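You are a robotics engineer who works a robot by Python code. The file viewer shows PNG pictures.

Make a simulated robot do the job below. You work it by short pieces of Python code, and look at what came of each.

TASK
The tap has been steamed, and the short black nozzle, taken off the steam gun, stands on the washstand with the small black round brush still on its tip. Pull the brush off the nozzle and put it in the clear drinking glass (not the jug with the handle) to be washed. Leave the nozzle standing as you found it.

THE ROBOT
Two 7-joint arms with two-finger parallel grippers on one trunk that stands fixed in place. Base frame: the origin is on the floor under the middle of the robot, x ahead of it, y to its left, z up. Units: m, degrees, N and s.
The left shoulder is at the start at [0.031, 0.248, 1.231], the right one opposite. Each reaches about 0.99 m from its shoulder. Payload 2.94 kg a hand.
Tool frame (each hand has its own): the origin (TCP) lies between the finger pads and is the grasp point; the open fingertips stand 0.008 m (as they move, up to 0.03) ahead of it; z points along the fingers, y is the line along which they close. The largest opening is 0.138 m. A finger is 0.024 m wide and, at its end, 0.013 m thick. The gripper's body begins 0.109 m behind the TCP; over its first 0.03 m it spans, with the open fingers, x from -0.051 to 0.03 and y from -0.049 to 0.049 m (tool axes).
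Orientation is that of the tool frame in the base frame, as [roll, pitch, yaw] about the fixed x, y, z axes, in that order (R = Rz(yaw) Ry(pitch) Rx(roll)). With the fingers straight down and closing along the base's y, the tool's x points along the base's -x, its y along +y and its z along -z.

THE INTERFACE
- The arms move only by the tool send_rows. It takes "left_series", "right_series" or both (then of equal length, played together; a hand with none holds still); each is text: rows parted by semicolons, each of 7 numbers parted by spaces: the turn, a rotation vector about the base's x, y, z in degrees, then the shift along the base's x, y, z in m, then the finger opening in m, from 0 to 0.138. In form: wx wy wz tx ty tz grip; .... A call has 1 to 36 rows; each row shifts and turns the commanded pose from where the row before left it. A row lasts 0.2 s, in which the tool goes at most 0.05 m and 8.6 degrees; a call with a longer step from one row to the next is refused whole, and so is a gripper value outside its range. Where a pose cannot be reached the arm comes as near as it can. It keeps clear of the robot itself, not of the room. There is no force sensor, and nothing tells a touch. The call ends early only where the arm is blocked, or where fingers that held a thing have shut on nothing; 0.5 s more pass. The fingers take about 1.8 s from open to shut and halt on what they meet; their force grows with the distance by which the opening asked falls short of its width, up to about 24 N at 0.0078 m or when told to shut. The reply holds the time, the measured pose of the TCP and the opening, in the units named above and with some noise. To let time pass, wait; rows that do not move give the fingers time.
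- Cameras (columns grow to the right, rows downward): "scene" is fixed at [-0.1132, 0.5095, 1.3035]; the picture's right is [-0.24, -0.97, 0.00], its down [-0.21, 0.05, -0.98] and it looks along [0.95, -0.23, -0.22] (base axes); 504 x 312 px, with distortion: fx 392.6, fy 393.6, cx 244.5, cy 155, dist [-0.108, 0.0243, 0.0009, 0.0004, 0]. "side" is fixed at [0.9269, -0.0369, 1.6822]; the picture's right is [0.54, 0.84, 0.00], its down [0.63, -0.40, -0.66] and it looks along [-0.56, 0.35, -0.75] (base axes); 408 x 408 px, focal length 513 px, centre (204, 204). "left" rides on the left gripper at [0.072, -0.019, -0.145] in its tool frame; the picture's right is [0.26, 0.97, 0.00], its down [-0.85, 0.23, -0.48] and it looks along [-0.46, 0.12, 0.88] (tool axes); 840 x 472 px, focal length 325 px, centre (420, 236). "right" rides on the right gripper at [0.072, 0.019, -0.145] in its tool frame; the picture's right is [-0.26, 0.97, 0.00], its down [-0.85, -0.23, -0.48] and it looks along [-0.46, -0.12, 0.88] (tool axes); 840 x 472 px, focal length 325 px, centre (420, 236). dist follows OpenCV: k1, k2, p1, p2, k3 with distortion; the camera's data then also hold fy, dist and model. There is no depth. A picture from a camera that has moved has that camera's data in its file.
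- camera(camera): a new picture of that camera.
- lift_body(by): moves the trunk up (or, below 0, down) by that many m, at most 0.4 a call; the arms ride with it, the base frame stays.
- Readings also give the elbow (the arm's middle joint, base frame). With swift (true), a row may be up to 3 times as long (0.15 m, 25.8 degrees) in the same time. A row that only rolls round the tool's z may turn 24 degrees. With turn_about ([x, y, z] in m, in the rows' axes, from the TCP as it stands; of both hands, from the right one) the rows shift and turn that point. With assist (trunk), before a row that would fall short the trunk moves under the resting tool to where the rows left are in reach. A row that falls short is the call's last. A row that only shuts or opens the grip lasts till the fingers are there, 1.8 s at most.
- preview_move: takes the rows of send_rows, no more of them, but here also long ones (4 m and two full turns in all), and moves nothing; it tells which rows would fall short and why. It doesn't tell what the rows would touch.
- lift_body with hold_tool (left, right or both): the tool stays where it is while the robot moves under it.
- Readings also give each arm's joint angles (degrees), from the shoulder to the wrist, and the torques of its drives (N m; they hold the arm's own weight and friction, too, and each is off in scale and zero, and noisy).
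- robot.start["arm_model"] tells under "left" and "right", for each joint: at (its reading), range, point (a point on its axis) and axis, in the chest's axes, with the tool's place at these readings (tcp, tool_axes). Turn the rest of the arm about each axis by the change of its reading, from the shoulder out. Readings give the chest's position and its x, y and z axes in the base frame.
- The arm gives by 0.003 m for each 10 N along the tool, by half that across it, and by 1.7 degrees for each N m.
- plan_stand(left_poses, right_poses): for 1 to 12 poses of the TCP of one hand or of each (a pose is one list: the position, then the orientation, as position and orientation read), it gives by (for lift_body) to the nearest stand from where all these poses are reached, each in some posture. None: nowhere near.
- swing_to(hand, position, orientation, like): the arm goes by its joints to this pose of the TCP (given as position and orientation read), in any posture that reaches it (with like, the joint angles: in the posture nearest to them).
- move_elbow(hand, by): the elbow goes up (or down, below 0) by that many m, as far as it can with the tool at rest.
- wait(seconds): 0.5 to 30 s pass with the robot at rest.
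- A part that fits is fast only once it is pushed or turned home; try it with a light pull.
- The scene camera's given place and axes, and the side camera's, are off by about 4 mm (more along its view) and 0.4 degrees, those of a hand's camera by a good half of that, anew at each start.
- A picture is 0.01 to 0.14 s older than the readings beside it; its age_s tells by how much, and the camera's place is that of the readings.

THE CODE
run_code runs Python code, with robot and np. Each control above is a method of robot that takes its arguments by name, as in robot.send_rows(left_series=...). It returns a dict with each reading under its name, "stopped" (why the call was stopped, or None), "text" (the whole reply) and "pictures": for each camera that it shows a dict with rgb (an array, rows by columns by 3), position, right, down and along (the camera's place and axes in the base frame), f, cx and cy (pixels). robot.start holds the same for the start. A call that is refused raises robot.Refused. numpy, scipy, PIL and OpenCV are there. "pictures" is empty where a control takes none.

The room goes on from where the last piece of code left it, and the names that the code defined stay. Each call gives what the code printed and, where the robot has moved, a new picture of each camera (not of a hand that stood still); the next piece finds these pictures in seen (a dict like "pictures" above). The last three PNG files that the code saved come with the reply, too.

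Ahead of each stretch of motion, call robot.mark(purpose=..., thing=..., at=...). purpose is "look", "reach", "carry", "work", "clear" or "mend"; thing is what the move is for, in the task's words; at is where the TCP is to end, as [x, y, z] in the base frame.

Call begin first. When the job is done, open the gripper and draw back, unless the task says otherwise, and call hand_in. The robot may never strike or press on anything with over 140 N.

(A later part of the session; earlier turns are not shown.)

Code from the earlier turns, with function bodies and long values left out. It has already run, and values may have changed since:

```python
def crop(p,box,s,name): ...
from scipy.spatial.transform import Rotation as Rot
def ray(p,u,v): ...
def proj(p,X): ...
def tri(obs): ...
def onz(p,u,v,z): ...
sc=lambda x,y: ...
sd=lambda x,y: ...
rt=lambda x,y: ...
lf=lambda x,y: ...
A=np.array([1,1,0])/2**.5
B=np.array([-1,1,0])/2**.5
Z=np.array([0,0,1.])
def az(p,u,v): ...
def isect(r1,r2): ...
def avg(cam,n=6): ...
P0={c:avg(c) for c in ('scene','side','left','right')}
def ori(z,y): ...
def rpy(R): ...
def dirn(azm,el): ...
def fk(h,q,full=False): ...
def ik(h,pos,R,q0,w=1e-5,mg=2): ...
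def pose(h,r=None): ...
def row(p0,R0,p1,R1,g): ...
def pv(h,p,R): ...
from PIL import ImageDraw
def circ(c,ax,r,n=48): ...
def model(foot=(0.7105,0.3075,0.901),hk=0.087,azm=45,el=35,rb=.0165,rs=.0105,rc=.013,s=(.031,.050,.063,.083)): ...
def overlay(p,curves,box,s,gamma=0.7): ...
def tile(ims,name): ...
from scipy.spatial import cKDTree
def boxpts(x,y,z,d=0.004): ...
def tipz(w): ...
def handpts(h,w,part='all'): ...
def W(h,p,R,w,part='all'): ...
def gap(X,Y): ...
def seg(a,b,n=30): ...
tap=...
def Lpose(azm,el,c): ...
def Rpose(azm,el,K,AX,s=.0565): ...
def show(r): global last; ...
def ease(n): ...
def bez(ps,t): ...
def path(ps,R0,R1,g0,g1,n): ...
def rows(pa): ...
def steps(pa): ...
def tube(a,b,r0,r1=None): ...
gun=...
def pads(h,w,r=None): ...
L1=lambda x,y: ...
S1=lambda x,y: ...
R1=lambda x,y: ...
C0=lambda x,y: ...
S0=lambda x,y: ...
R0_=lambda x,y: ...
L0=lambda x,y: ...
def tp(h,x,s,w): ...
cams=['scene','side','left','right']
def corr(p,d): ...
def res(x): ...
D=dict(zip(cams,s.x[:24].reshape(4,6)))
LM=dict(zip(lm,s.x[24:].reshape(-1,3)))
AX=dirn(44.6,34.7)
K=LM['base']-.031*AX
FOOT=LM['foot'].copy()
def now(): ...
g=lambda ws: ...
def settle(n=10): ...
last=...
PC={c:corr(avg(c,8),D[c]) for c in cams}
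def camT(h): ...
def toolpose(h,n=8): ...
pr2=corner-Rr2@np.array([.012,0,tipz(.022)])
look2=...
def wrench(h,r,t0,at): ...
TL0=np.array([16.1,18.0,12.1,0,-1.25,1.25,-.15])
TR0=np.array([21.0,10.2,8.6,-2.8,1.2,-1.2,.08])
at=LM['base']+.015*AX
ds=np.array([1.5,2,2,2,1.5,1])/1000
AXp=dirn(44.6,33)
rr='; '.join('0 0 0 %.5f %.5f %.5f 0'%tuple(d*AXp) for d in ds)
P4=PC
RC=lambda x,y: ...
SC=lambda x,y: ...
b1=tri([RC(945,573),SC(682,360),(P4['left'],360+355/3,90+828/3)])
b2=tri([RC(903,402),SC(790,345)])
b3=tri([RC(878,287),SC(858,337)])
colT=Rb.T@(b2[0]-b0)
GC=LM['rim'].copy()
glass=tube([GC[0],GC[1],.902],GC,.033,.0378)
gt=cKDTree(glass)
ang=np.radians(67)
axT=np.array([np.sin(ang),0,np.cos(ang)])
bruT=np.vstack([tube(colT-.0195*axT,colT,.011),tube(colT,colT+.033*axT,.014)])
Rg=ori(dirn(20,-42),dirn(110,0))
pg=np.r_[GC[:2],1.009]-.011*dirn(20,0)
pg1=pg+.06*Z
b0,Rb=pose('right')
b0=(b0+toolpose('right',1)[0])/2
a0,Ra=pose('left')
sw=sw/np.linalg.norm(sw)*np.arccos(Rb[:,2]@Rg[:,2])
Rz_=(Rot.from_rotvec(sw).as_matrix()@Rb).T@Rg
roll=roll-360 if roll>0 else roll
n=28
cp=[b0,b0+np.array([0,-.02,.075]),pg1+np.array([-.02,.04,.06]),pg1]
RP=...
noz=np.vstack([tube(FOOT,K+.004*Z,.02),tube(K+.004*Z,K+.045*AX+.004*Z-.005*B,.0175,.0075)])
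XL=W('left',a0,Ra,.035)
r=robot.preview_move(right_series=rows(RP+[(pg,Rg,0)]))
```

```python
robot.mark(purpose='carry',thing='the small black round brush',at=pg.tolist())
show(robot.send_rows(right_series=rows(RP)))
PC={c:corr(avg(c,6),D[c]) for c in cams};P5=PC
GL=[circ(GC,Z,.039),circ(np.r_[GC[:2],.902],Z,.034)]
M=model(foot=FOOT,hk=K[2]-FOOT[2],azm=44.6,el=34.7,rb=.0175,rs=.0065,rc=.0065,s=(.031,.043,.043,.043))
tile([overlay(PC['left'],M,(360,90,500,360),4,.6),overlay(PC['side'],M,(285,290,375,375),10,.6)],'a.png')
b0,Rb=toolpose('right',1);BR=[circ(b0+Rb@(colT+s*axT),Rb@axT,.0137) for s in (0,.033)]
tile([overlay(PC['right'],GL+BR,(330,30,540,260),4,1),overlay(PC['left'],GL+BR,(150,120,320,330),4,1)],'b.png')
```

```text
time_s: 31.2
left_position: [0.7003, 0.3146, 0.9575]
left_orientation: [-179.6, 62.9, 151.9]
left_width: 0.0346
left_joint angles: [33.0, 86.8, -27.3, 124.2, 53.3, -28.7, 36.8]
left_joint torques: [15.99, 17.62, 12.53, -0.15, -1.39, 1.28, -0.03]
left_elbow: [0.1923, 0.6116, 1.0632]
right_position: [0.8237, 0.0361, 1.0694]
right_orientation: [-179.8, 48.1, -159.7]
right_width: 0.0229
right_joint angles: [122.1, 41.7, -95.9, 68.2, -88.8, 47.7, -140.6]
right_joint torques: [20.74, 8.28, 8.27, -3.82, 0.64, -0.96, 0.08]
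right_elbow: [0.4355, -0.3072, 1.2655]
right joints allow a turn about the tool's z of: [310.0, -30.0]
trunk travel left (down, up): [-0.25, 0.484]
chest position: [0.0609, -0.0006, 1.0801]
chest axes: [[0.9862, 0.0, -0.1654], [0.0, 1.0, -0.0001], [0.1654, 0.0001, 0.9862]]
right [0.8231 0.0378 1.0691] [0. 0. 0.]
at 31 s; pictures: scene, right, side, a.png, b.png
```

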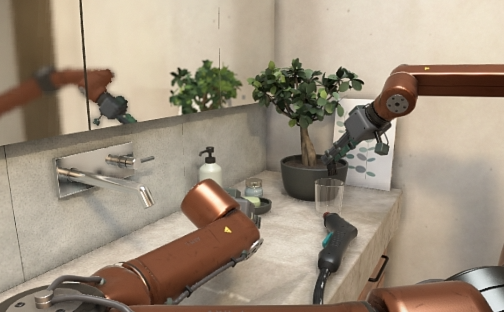

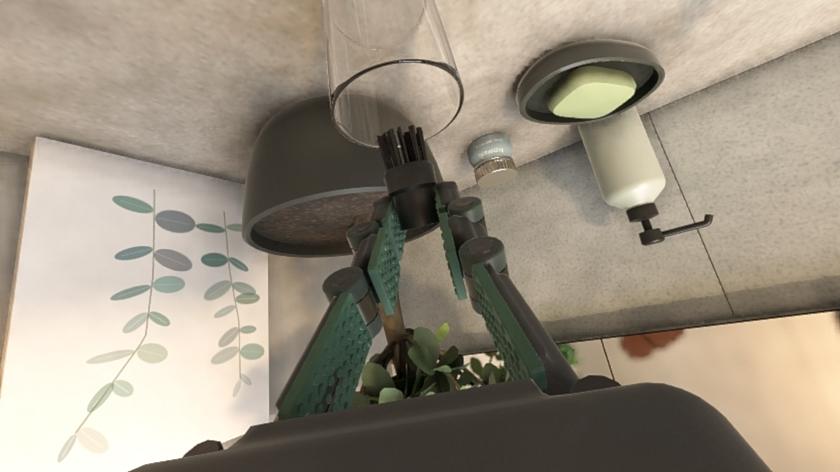

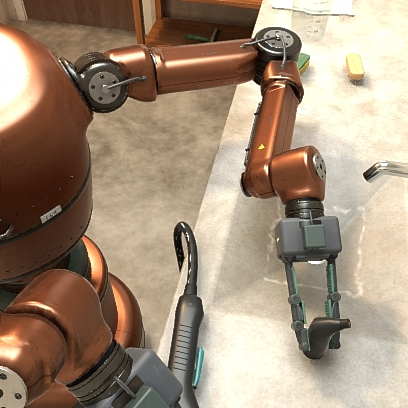

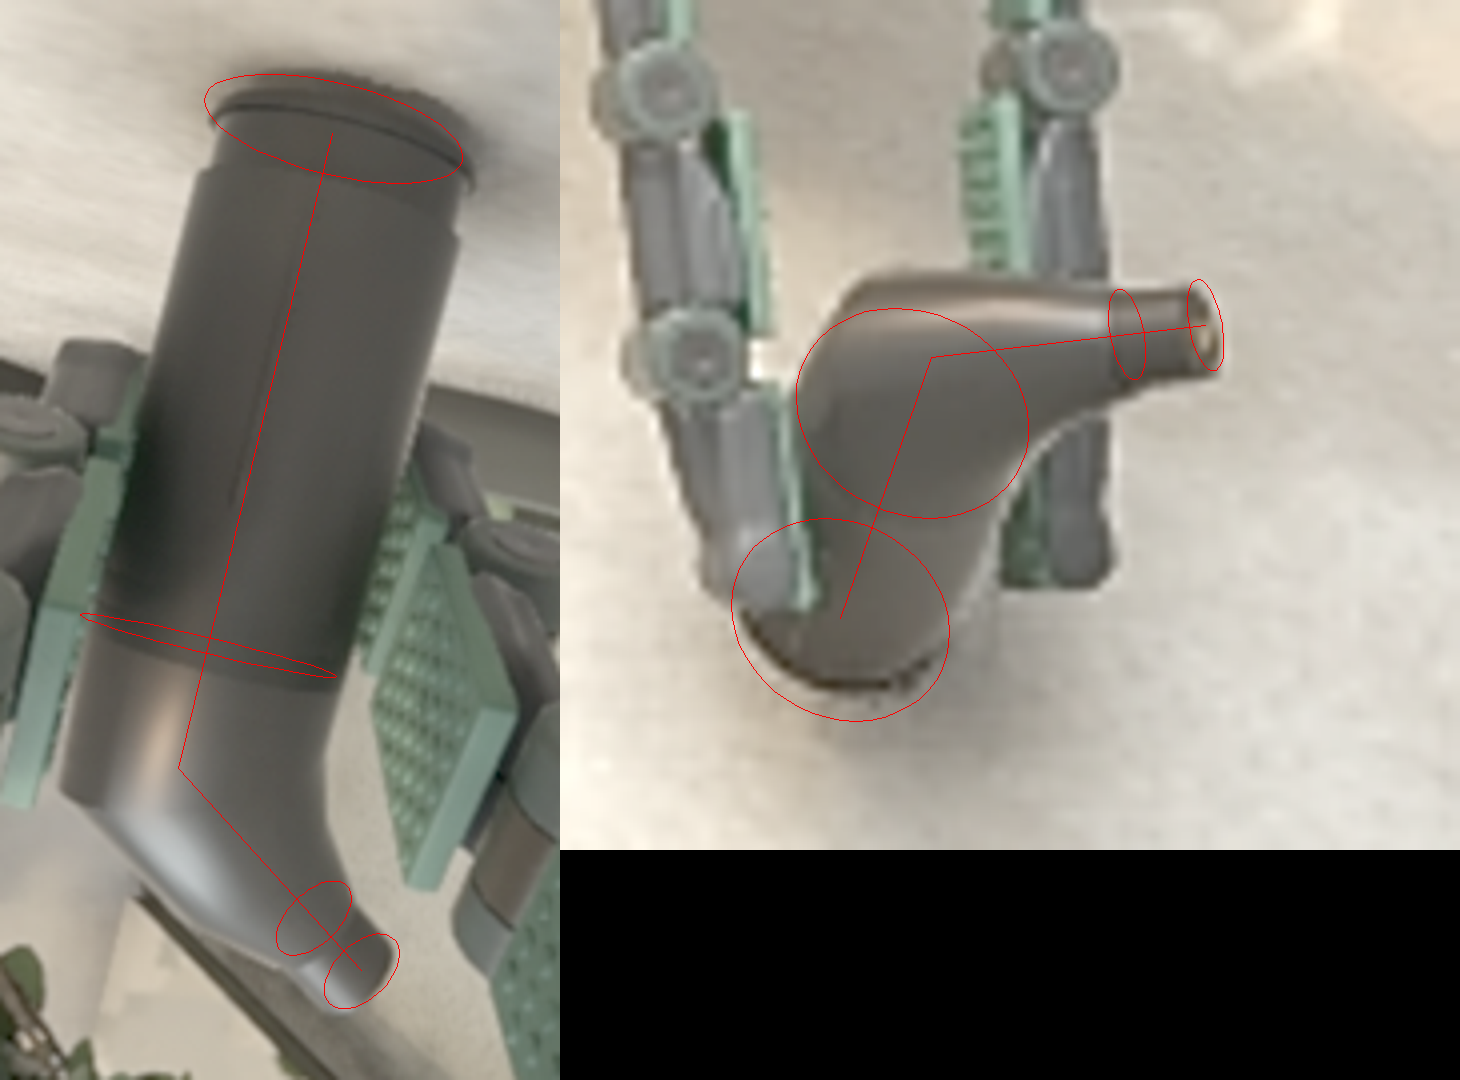

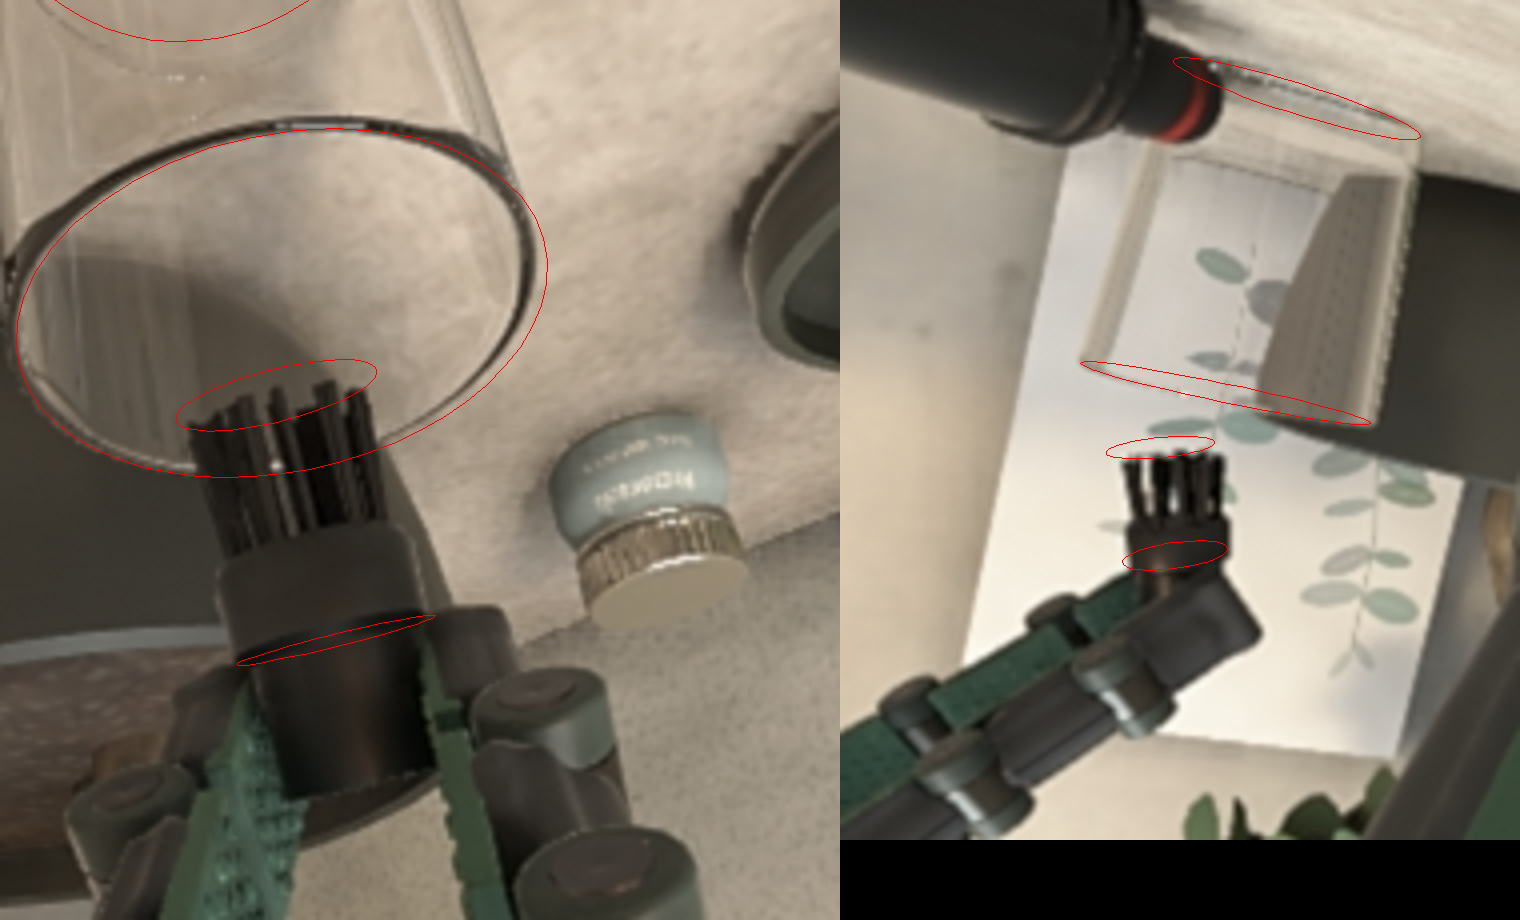

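```python
def grid(p,box,s):
    im=overlay(p,[],box,s,.6);d=ImageDraw.Draw(im)
    for u in range(box[0],box[2],10): d.line([((u-box[0])*s,0),((u-box[0])*s,im.height)],fill=(0,0,255))
    for v in range(box[1],box[3],10): d.line([(0,(v-box[1])*s),(im.width,(v-box[1])*s)],fill=(0,0,255))
    return im
tile([grid(P0['side'],(295,305,360,370),12),grid(P5['side'],(295,305,360,370),12)],'a.png')
def edge(p,u,v0,v1):
    c=p['rgb'][v0:v1,u-1:u+2].astype(float).mean((1,2));d=np.abs(np.diff(c));i=d.argmax();w=d[max(i-1,0):i+2];return round(v0+1+float((w*np.arange(max(i-1,0),max(i-1,0)+len(w))).sum()/w.sum()),2)
for nme,u,v0,v1 in (('foot',314,354,366),('knee top',322,311,320),('neck top',336,312,320),('neck low',336,325,337)):
    print(nme,edge(P0['side'],u,v0,v1),edge(P5['side'],u,v0,v1))
for X in (FOOT,K):
    print([ (proj(P5['side'],X+.001*d)-proj(P5['side'],X)).round(2) for d in (A,B,Z)])
```

```text
foot 362.04 359.53
knee top 316.2 317.27
neck top 317.13 318.27
neck low 331.13 331.45
[array([[0.62, 0.13]]), array([[ 0.05, -0.56]]), array([[ 0.1 , -0.28]])]
[array([[0.67, 0.13]]), array([[ 0.05, -0.59]]), array([[ 0.11, -0.33]])]
at 31 s; pictures: a.png
```

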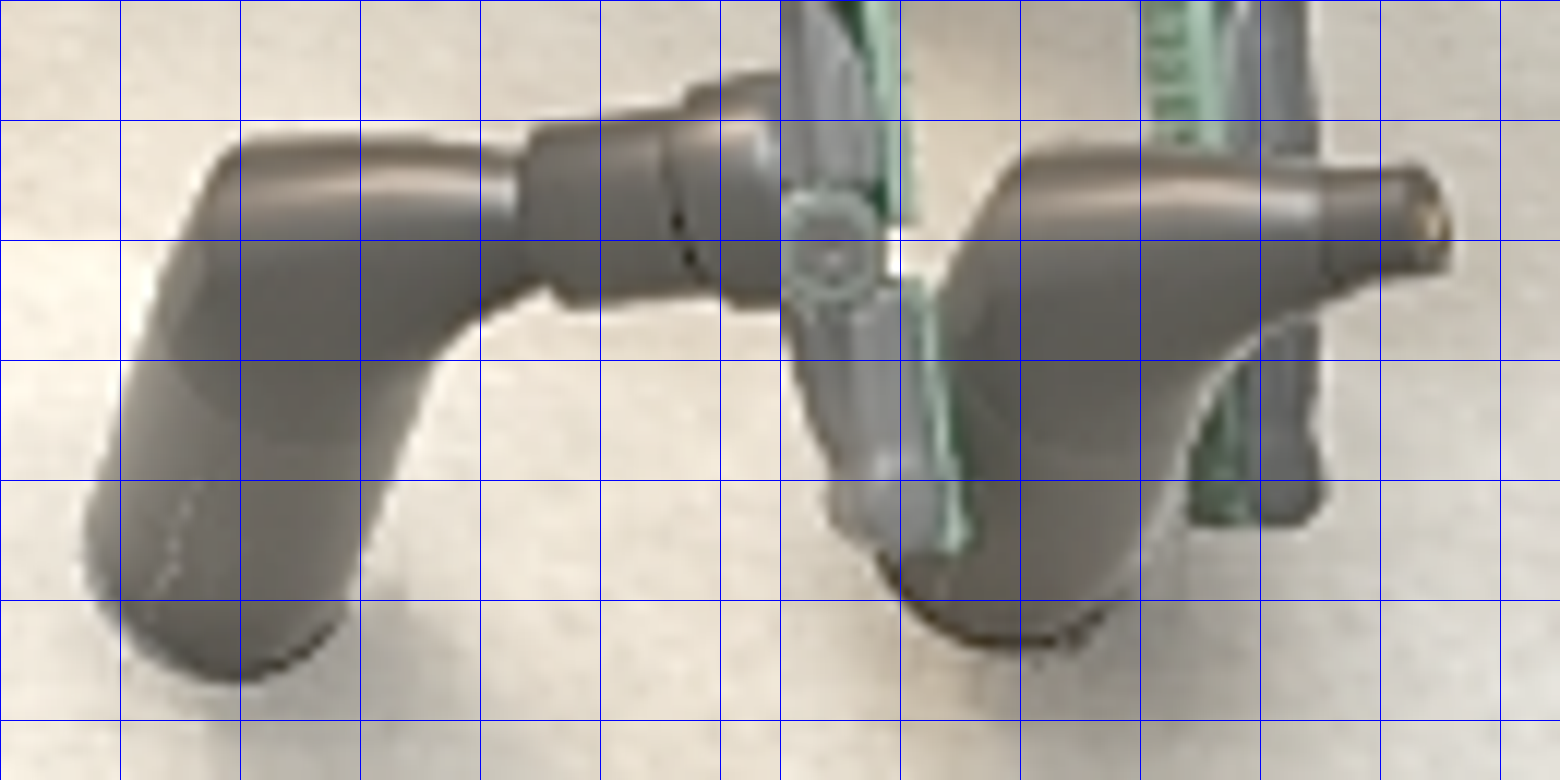

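```python
a0,Ra=pose('left');gc=np.array([FOOT[0],FOOT[1],.945]);Q=Rot.from_rotvec(np.radians(4)*dirn(238,0)).as_matrix()
a1=gc+Q@(a0-gc)-.003*Z;Ra1=Q@Ra
b0,Rb=pose('right')
b1=b0+np.array([0.001,0.0,-.059])
n=9
LP=path([a0,a1],Ra,Ra1,0,0,n);RP=path([b0,b1],Rb,Rb,0,0,n)
r=robot.preview_move(left_series=rows(LP),right_series=rows(RP));print(r['text'])
if 'every row' in r['text']:
    robot.mark(purpose='carry',thing='the small black round brush (into the glass) and the short black nozzle (back on its spot)',at=b1.tolist())
    show(robot.send_rows(left_series=rows(LP),right_series=rows(RP)))
    def look3():
        global PC
        PC={c:corr(avg(c,6),D[c]) for c in cams}
        tile([overlay(PC['left'],M,(360,70,500,360),3,.6),grid(PC['side'],(295,305,360,370),12)],'a.png')
        tile([overlay(PC['right'],[],(320,30,530,270),3,1),overlay(PC['left'],[],(170,100,320,290),4,1),overlay(PC['scene'],[],(300,150,365,225),9,1)],'b.png')
        for nme,u,v0,v1 in (('foot',314,354,366),('knee top',322,311,320)): print(nme,edge(P0['side'],u,v0,v1),edge(PC['side'],u,v0,v1))
    look3()
```

```text
every row is in reach
time_s: 33.3
left_position: [0.6988, 0.3151, 0.9538]
left_orientation: [-179.1, 67.0, 152.2]
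left_width: 0.0346
left_joint angles: [27.1, 83.8, -23.4, 124.0, 46.2, -25.2, 39.3]
left_joint torques: [14.9, 18.36, 11.47, 0.61, -0.93, 1.06, -0.14]
left_elbow: [0.1807, 0.6107, 1.0362]
right_position: [0.8246, 0.0384, 1.0104]
right_orientation: [-179.7, 48.1, -159.8]
right_width: 0.0229
right_joint angles: [118.9, 40.7, -98.1, 71.0, -94.2, 43.6, -134.7]
right_joint torques: [20.86, 8.74, 8.71, -3.34, 0.44, -0.84, 0.19]
right_elbow: [0.4474, -0.3046, 1.2453]
left joints allow a turn about the tool's z of: [340.0, -220.0]
right joints allow a turn about the tool's z of: [310.0, -30.0]
trunk travel left (down, up): [-0.25, 0.484]
chest position: [0.0607, -0.0003, 1.0801]
chest axes: [[0.9863, 0.0, -0.1651], [0.0, 1.0, -0.0004], [0.1651, 0.0004, 0.9863]]
foot 362.04 361.67
knee top 316.2 316.13
at 33 s; pictures: scene, right, left, side, a.png, b.png
```

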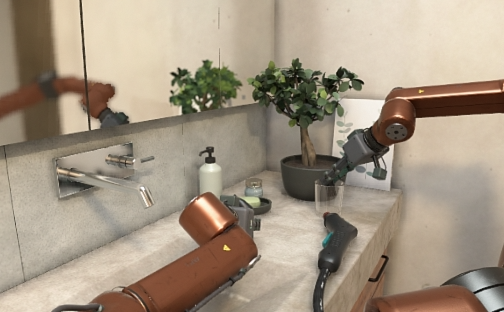

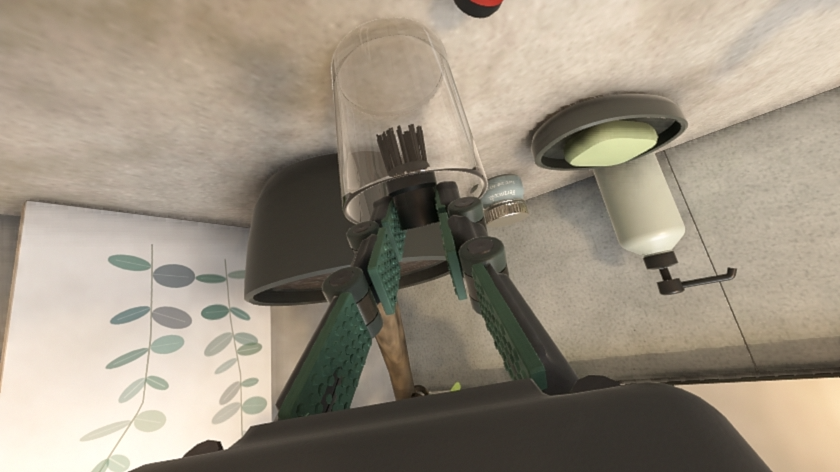

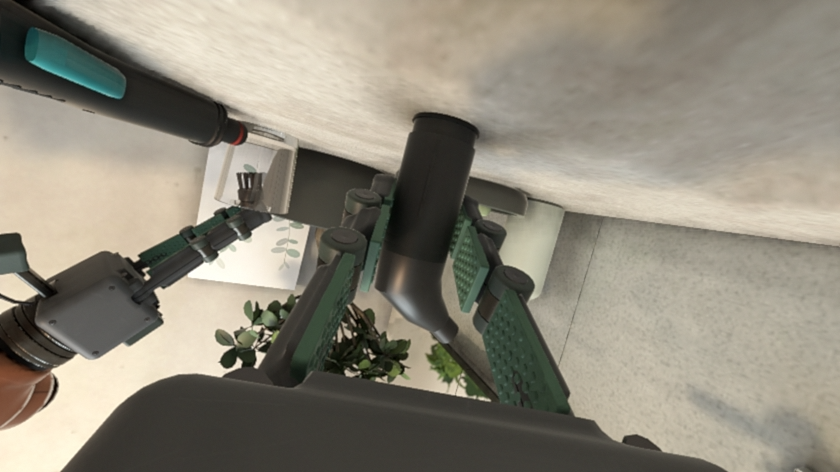

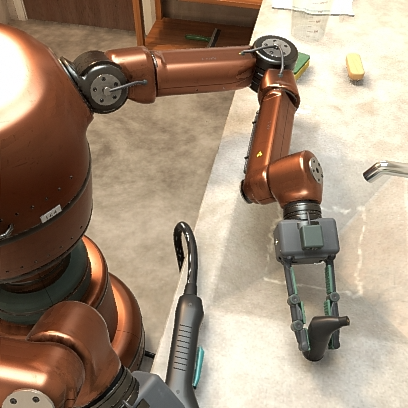

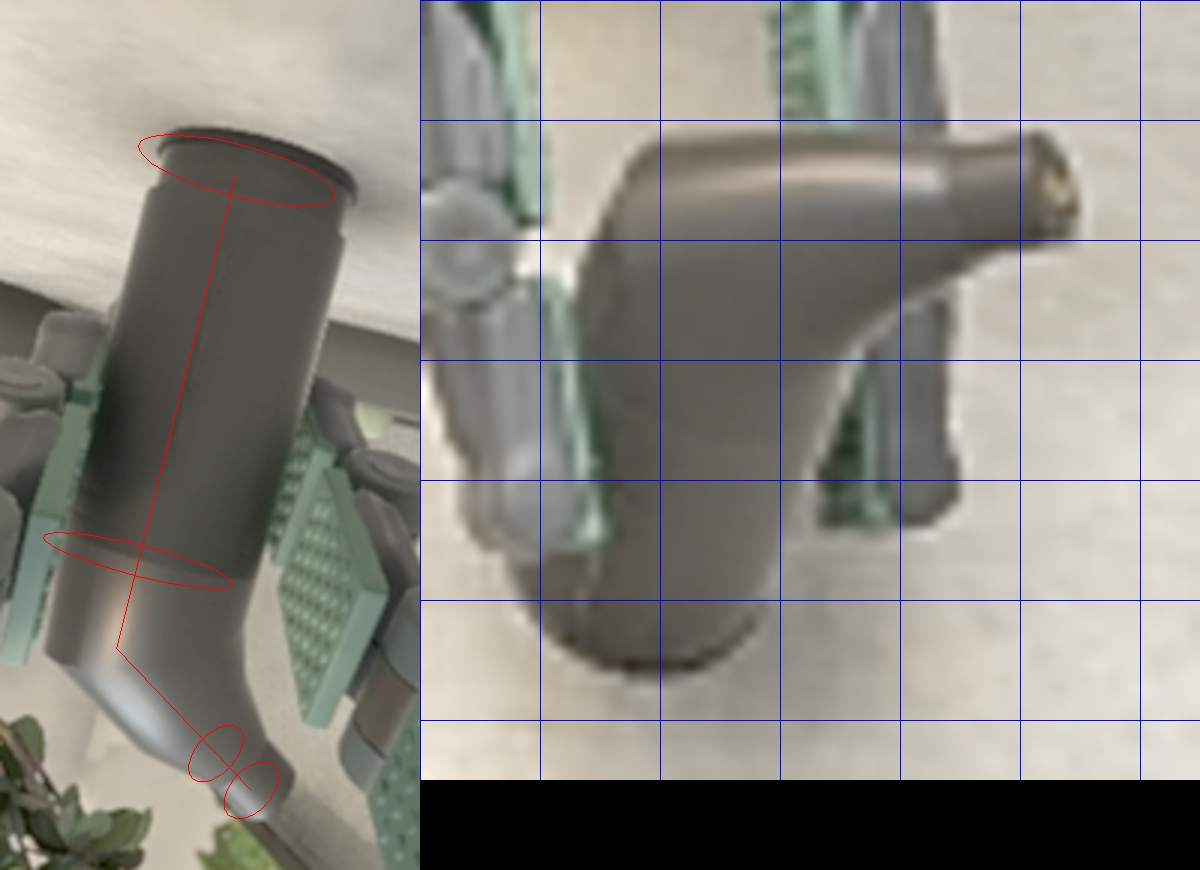

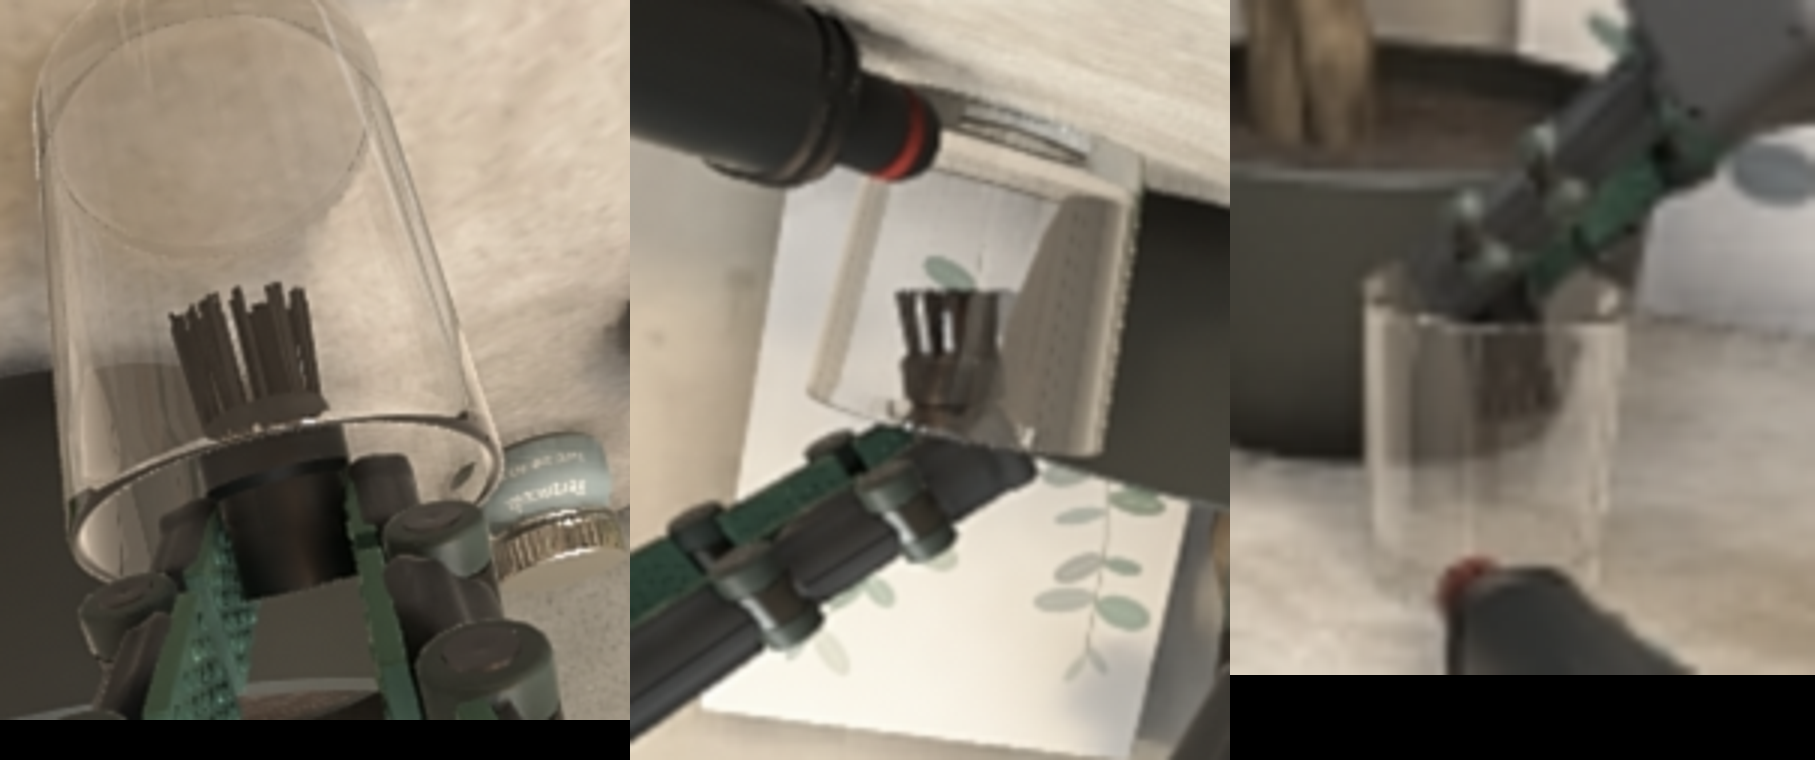

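```python
robot.mark(purpose='clear',thing='the small black round brush and the short black nozzle',at=b1.tolist())
show(robot.send_rows(left_series=g([.033,.038,.048,.062]),right_series=g([.022,.03,.03,.03])))
look3()
```

```text
time_s: 34.7
left_position: [0.6982, 0.3168, 0.9541]
left_orientation: [-178.8, 67.0, 152.6]
left_width: 0.0614
left_joint angles: [27.2, 83.9, -23.6, 123.9, 46.4, -25.1, 39.2]
left_joint torques: [15.36, 18.14, 12.06, 0.47, -1.14, 1.27, -0.09]
left_elbow: [0.1807, 0.6107, 1.0362]
right_position: [0.825, 0.0382, 1.0101]
right_orientation: [-179.9, 48.0, -159.9]
right_width: 0.03
right_joint angles: [118.8, 40.7, -98.0, 70.9, -94.2, 43.7, -134.8]
right_joint torques: [20.74, 7.69, 8.35, -3.83, 0.52, -0.7, 0.1]
right_elbow: [0.4474, -0.3046, 1.2453]
left joints allow a turn about the tool's z of: [340.0, -220.0]
right joints allow a turn about the tool's z of: [310.0, -30.0]
trunk travel left (down, up): [-0.25, 0.484]
chest position: [0.0608, -0.0004, 1.0801]
chest axes: [[0.9862, 0.0, -0.1653], [0.0, 1.0, -0.0003], [0.1653, 0.0003, 0.9862]]
foot 362.04 361.68
knee top 316.2 316.2
at 35 s; pictures: scene, right, left, side, a.png, b.png
```

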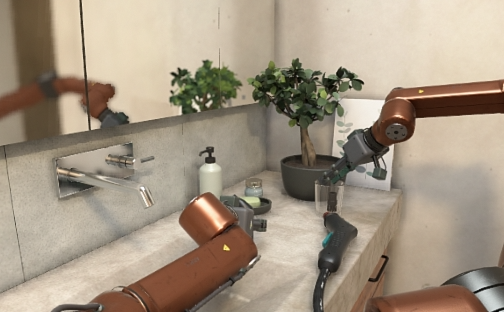

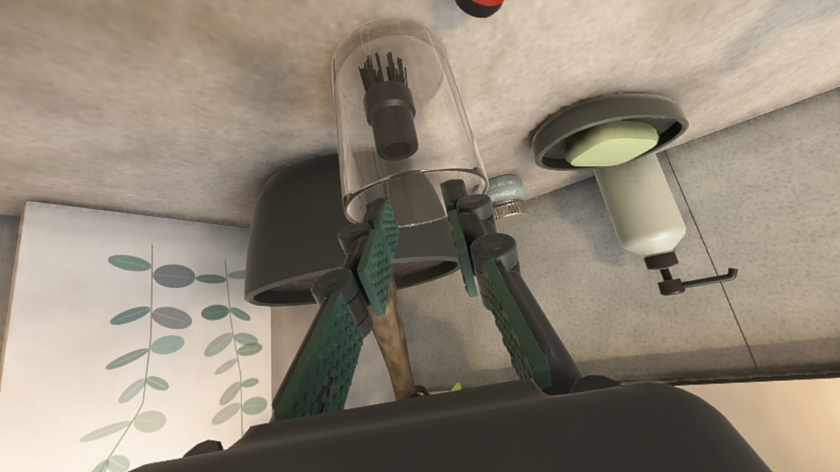

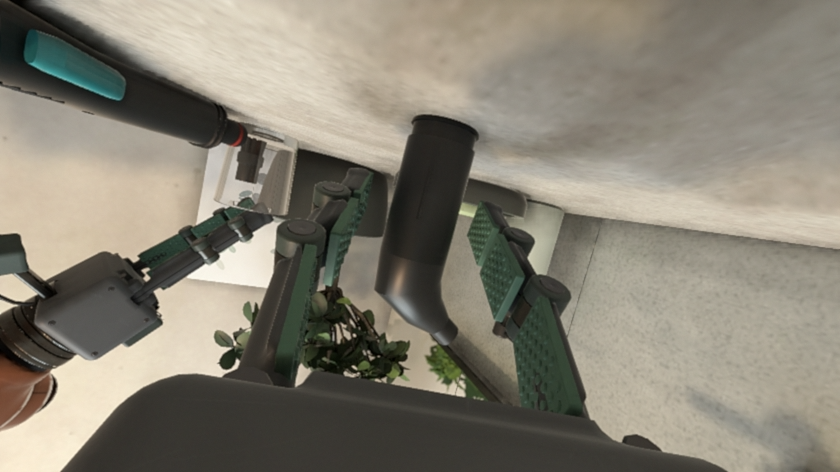

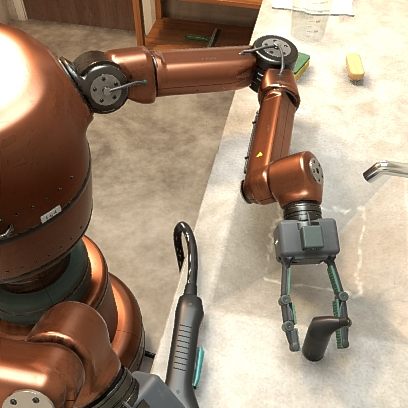

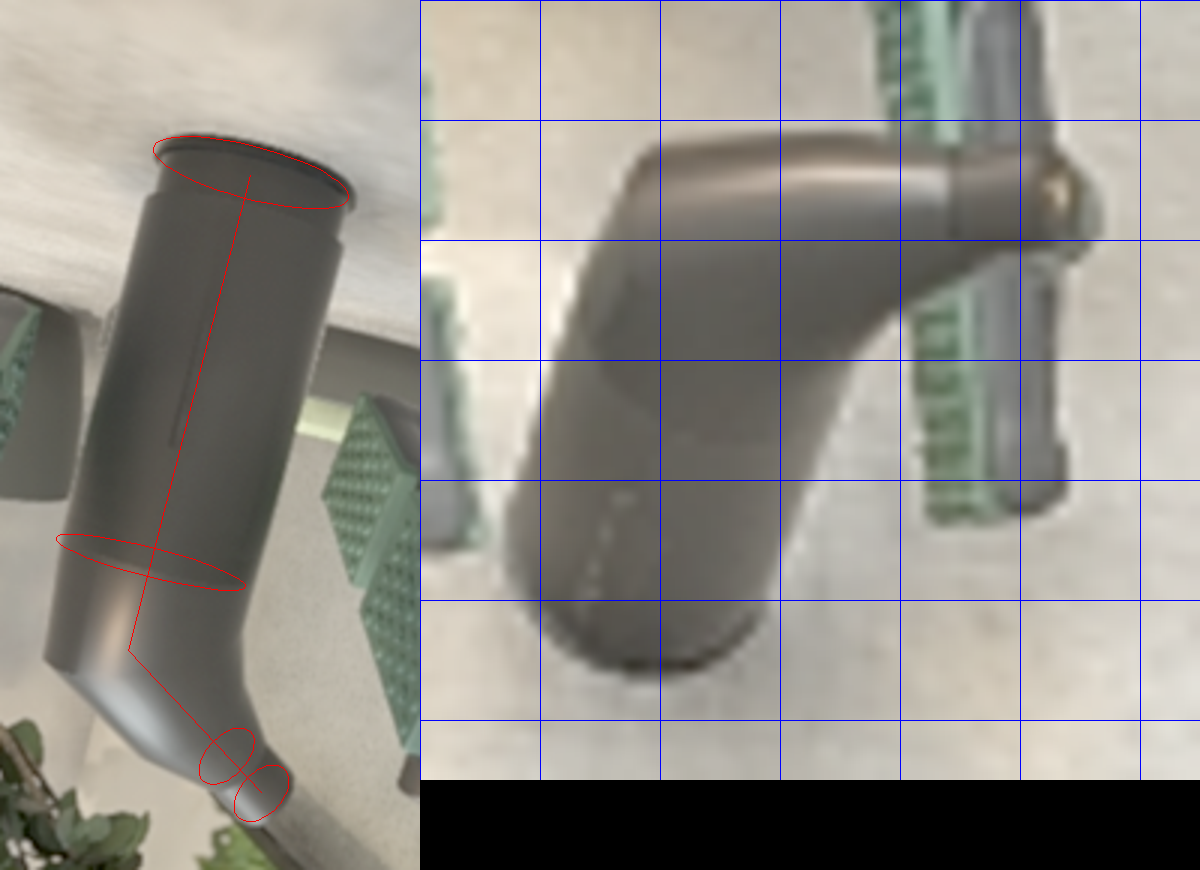

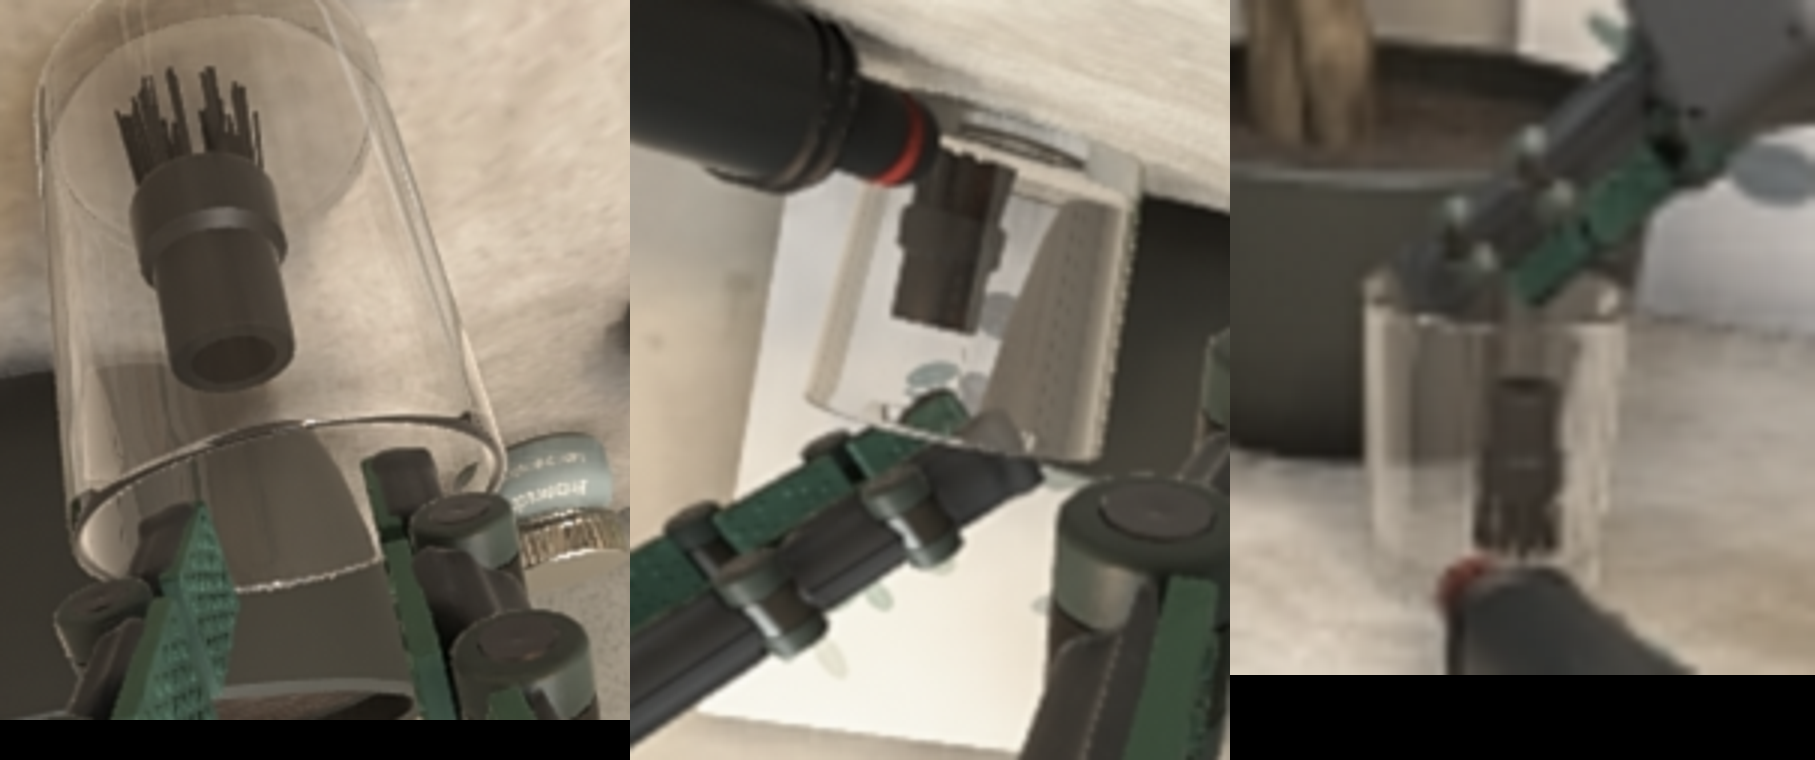

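```python
a0,Ra=pose('left');b0,Rb=pose('right');n=12
a1=a0-.115*Ra[:,2]+.035*Z-.015*Ra[:,1];b1=b0+.11*Z-.10*dirn(20,0)
LP=path([a0,a0-.08*Ra[:,2],a1],Ra,Ra,0,0,n);RP=path([b0,b0+.06*Z-.01*dirn(20,0),b1],Rb,Rb,0,0,n)
op=lambda Q,g0,g1:[(p,R,g0+(g1-g0)*np.clip((i-5)/6,0,1)) for i,(p,R,_) in enumerate(Q)]
LP=op(LP,.062,.09);RP=op(RP,.03,.09)
noz=np.vstack([tube(FOOT,K,.018),tube(K,K+.045*AX,.0175,.0075)])
for l,r in list(zip(LP,RP))[::2]:
    X=W('left',*l);Y=W('right',*r);print(gap(X,noz),gap(X,tap),gap(Y,glass),gap(Y,gun))
r=robot.preview_move(left_series=rows(LP),right_series=rows(RP));print(r['text'])
if 'every row' in r['text']:
    robot.mark(purpose='clear',thing='the small black round brush and the short black nozzle',at=b1.tolist())
    show(robot.send_rows(left_series=rows(LP),right_series=rows(RP)))
    PE={c:avg(c,5) for c in cams}
    tile([grid(P0['side'],(295,305,360,370),10),grid(PE['side'],(295,305,360,370),10)],'a.png')
    tile([overlay(P0['scene'],[],(190,140,370,280),5,1),overlay(PE['scene'],[],(190,140,370,280),5,1)],'b.png')
```

```text
0.0116 0.0686 0.0045 0.0504
0.0117 0.0689 0.0072 0.0586
0.0188 0.0649 0.0255 0.0717
0.0371 0.0677 0.0492 0.0867
0.0603 0.0718 0.0768 0.1079
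0.0807 0.0767 0.1097 0.1284
0.0886 0.0786 0.1248 0.1365
every row is in reach
time_s: 37.8
left_position: [0.5986, 0.3534, 1.0355]
left_orientation: [-178.6, 67.2, 152.8]
left_width: 0.09
left_joint angles: [-28.1, 94.2, 37.4, 135.1, 66.7, -21.9, 31.9]
left_joint torques: [7.89, 13.56, 11.19, -2.35, -1.1, 1.44, -0.15]
left_elbow: [0.07, 0.6205, 1.1246]
right_position: [0.7283, 0.0036, 1.1206]
right_orientation: [179.9, 48.1, -160.1]
right_width: 0.0898
right_joint angles: [130.0, 53.9, -95.5, 88.4, -90.2, 53.0, -130.9]
right_joint torques: [18.03, 4.99, 8.11, -4.15, 0.27, -0.56, 0.21]
right_elbow: [0.3848, -0.37, 1.3179]
left joints allow a turn about the tool's z of: [220.0, -150.0]
right joints allow a turn about the tool's z of: [300.0, -40.0]
trunk travel left (down, up): [-0.25, 0.484]
chest position: [0.0606, -0.0004, 1.0802]
chest axes: [[0.9863, 0.0, -0.1651], [0.0, 1.0, -0.0003], [0.1651, 0.0003, 0.9863]]
at 38 s; pictures: scene, right, left, side, a.png, b.png
```

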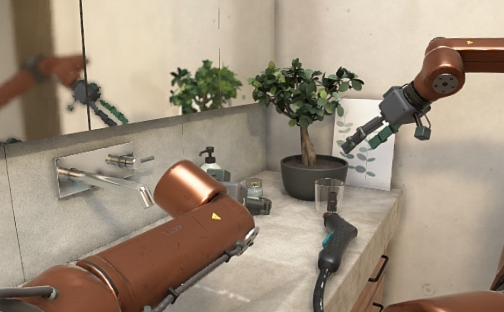

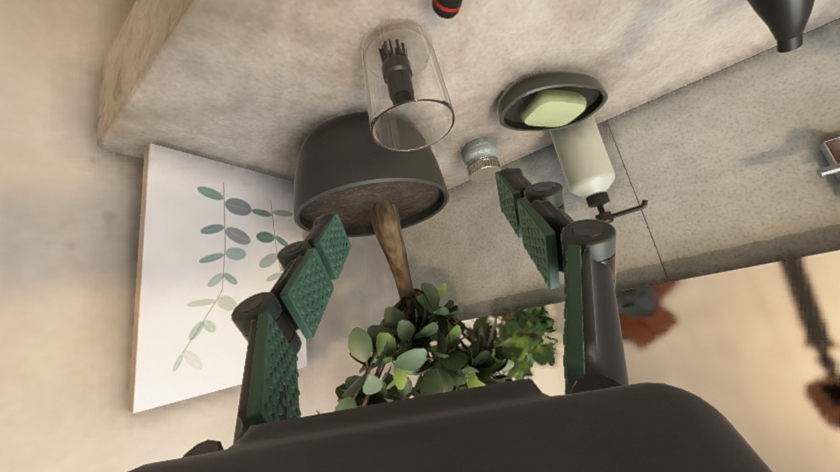

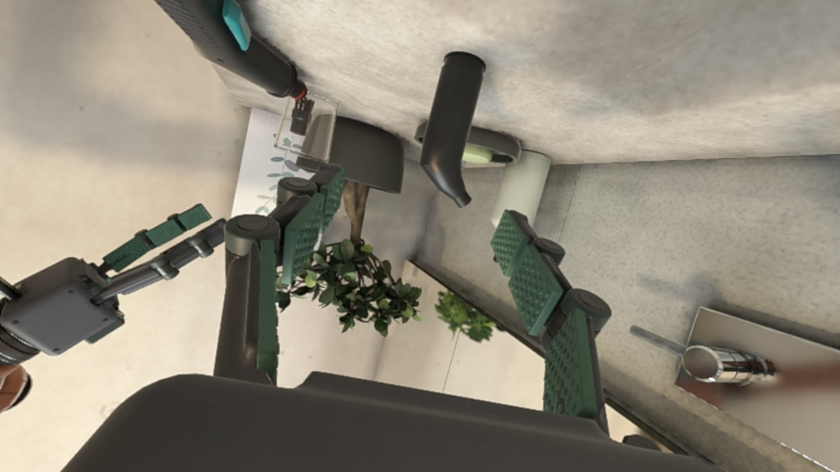

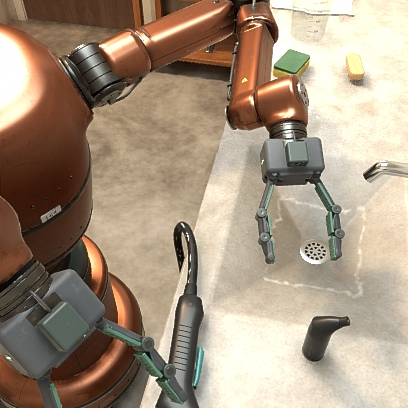

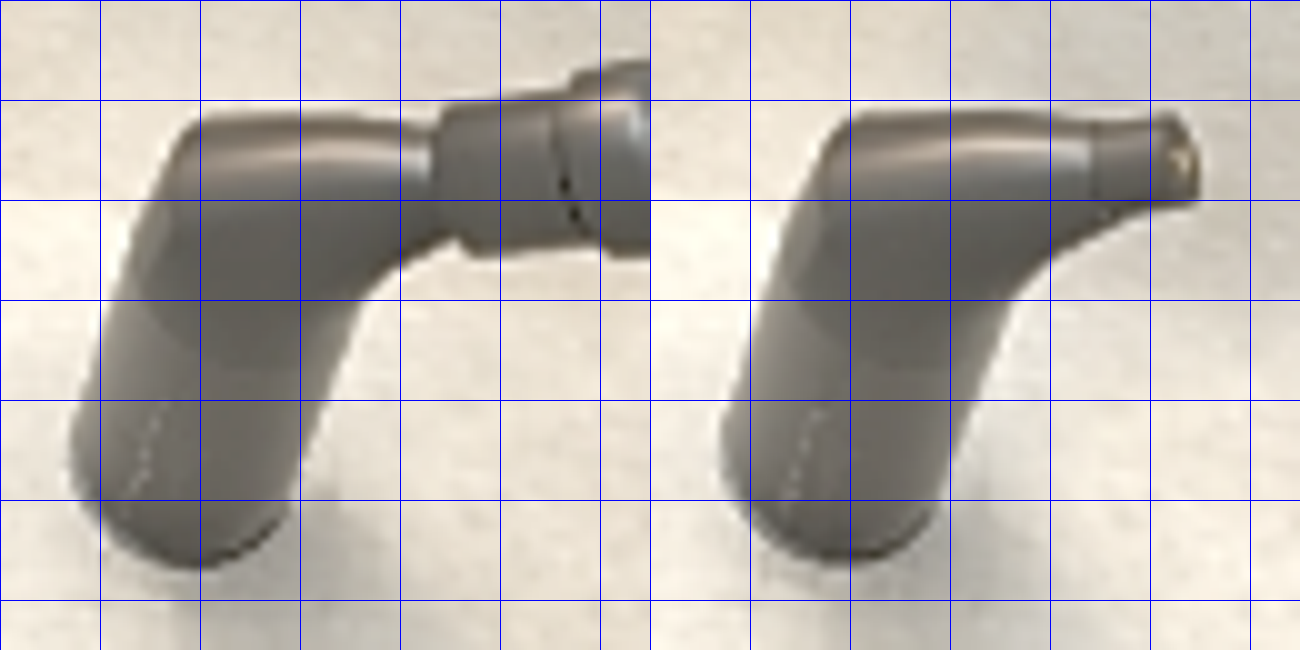

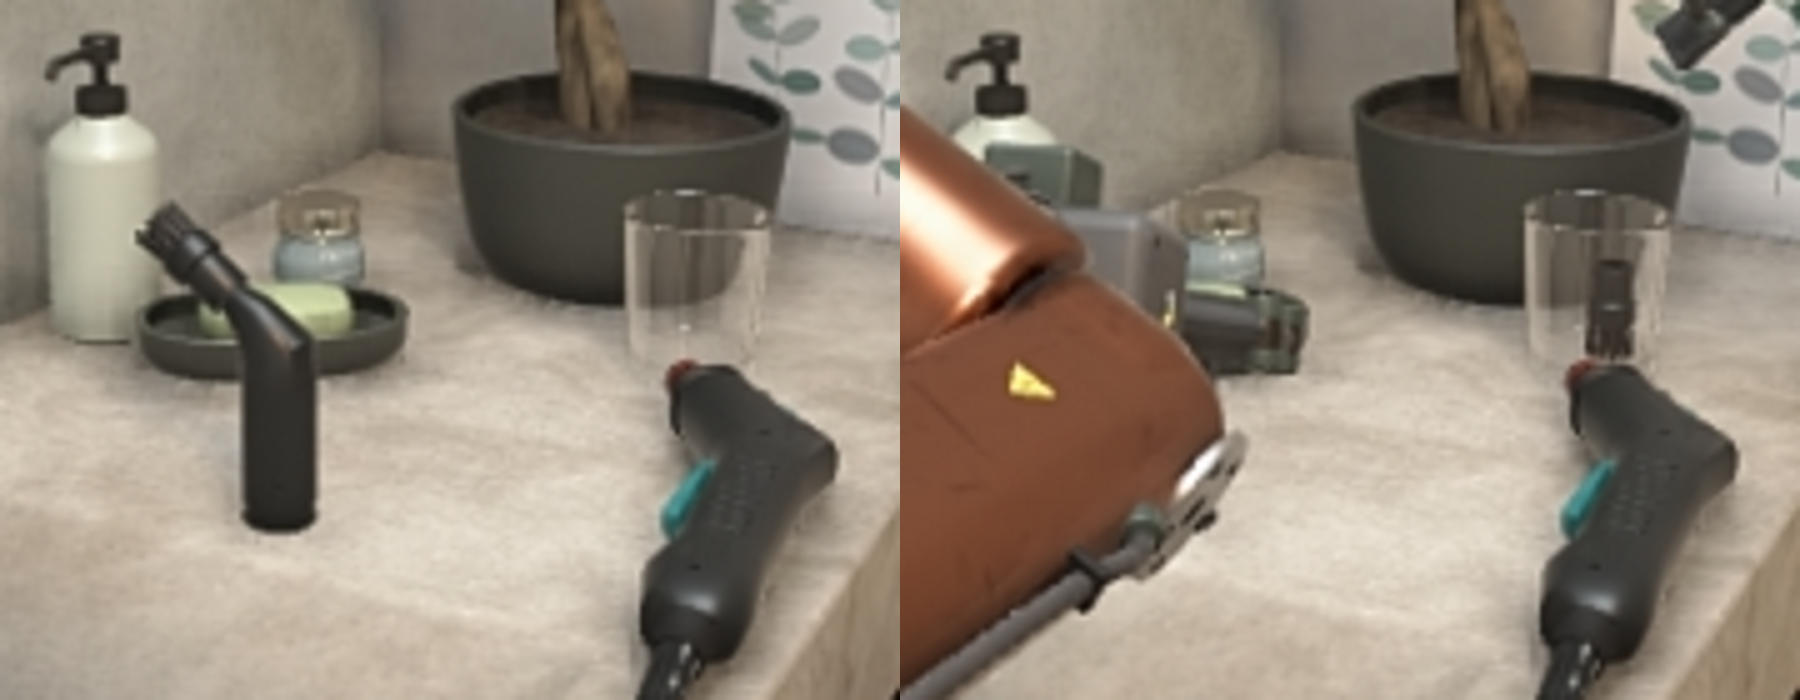

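Request:
hand_in()

```text
Handed in.
```

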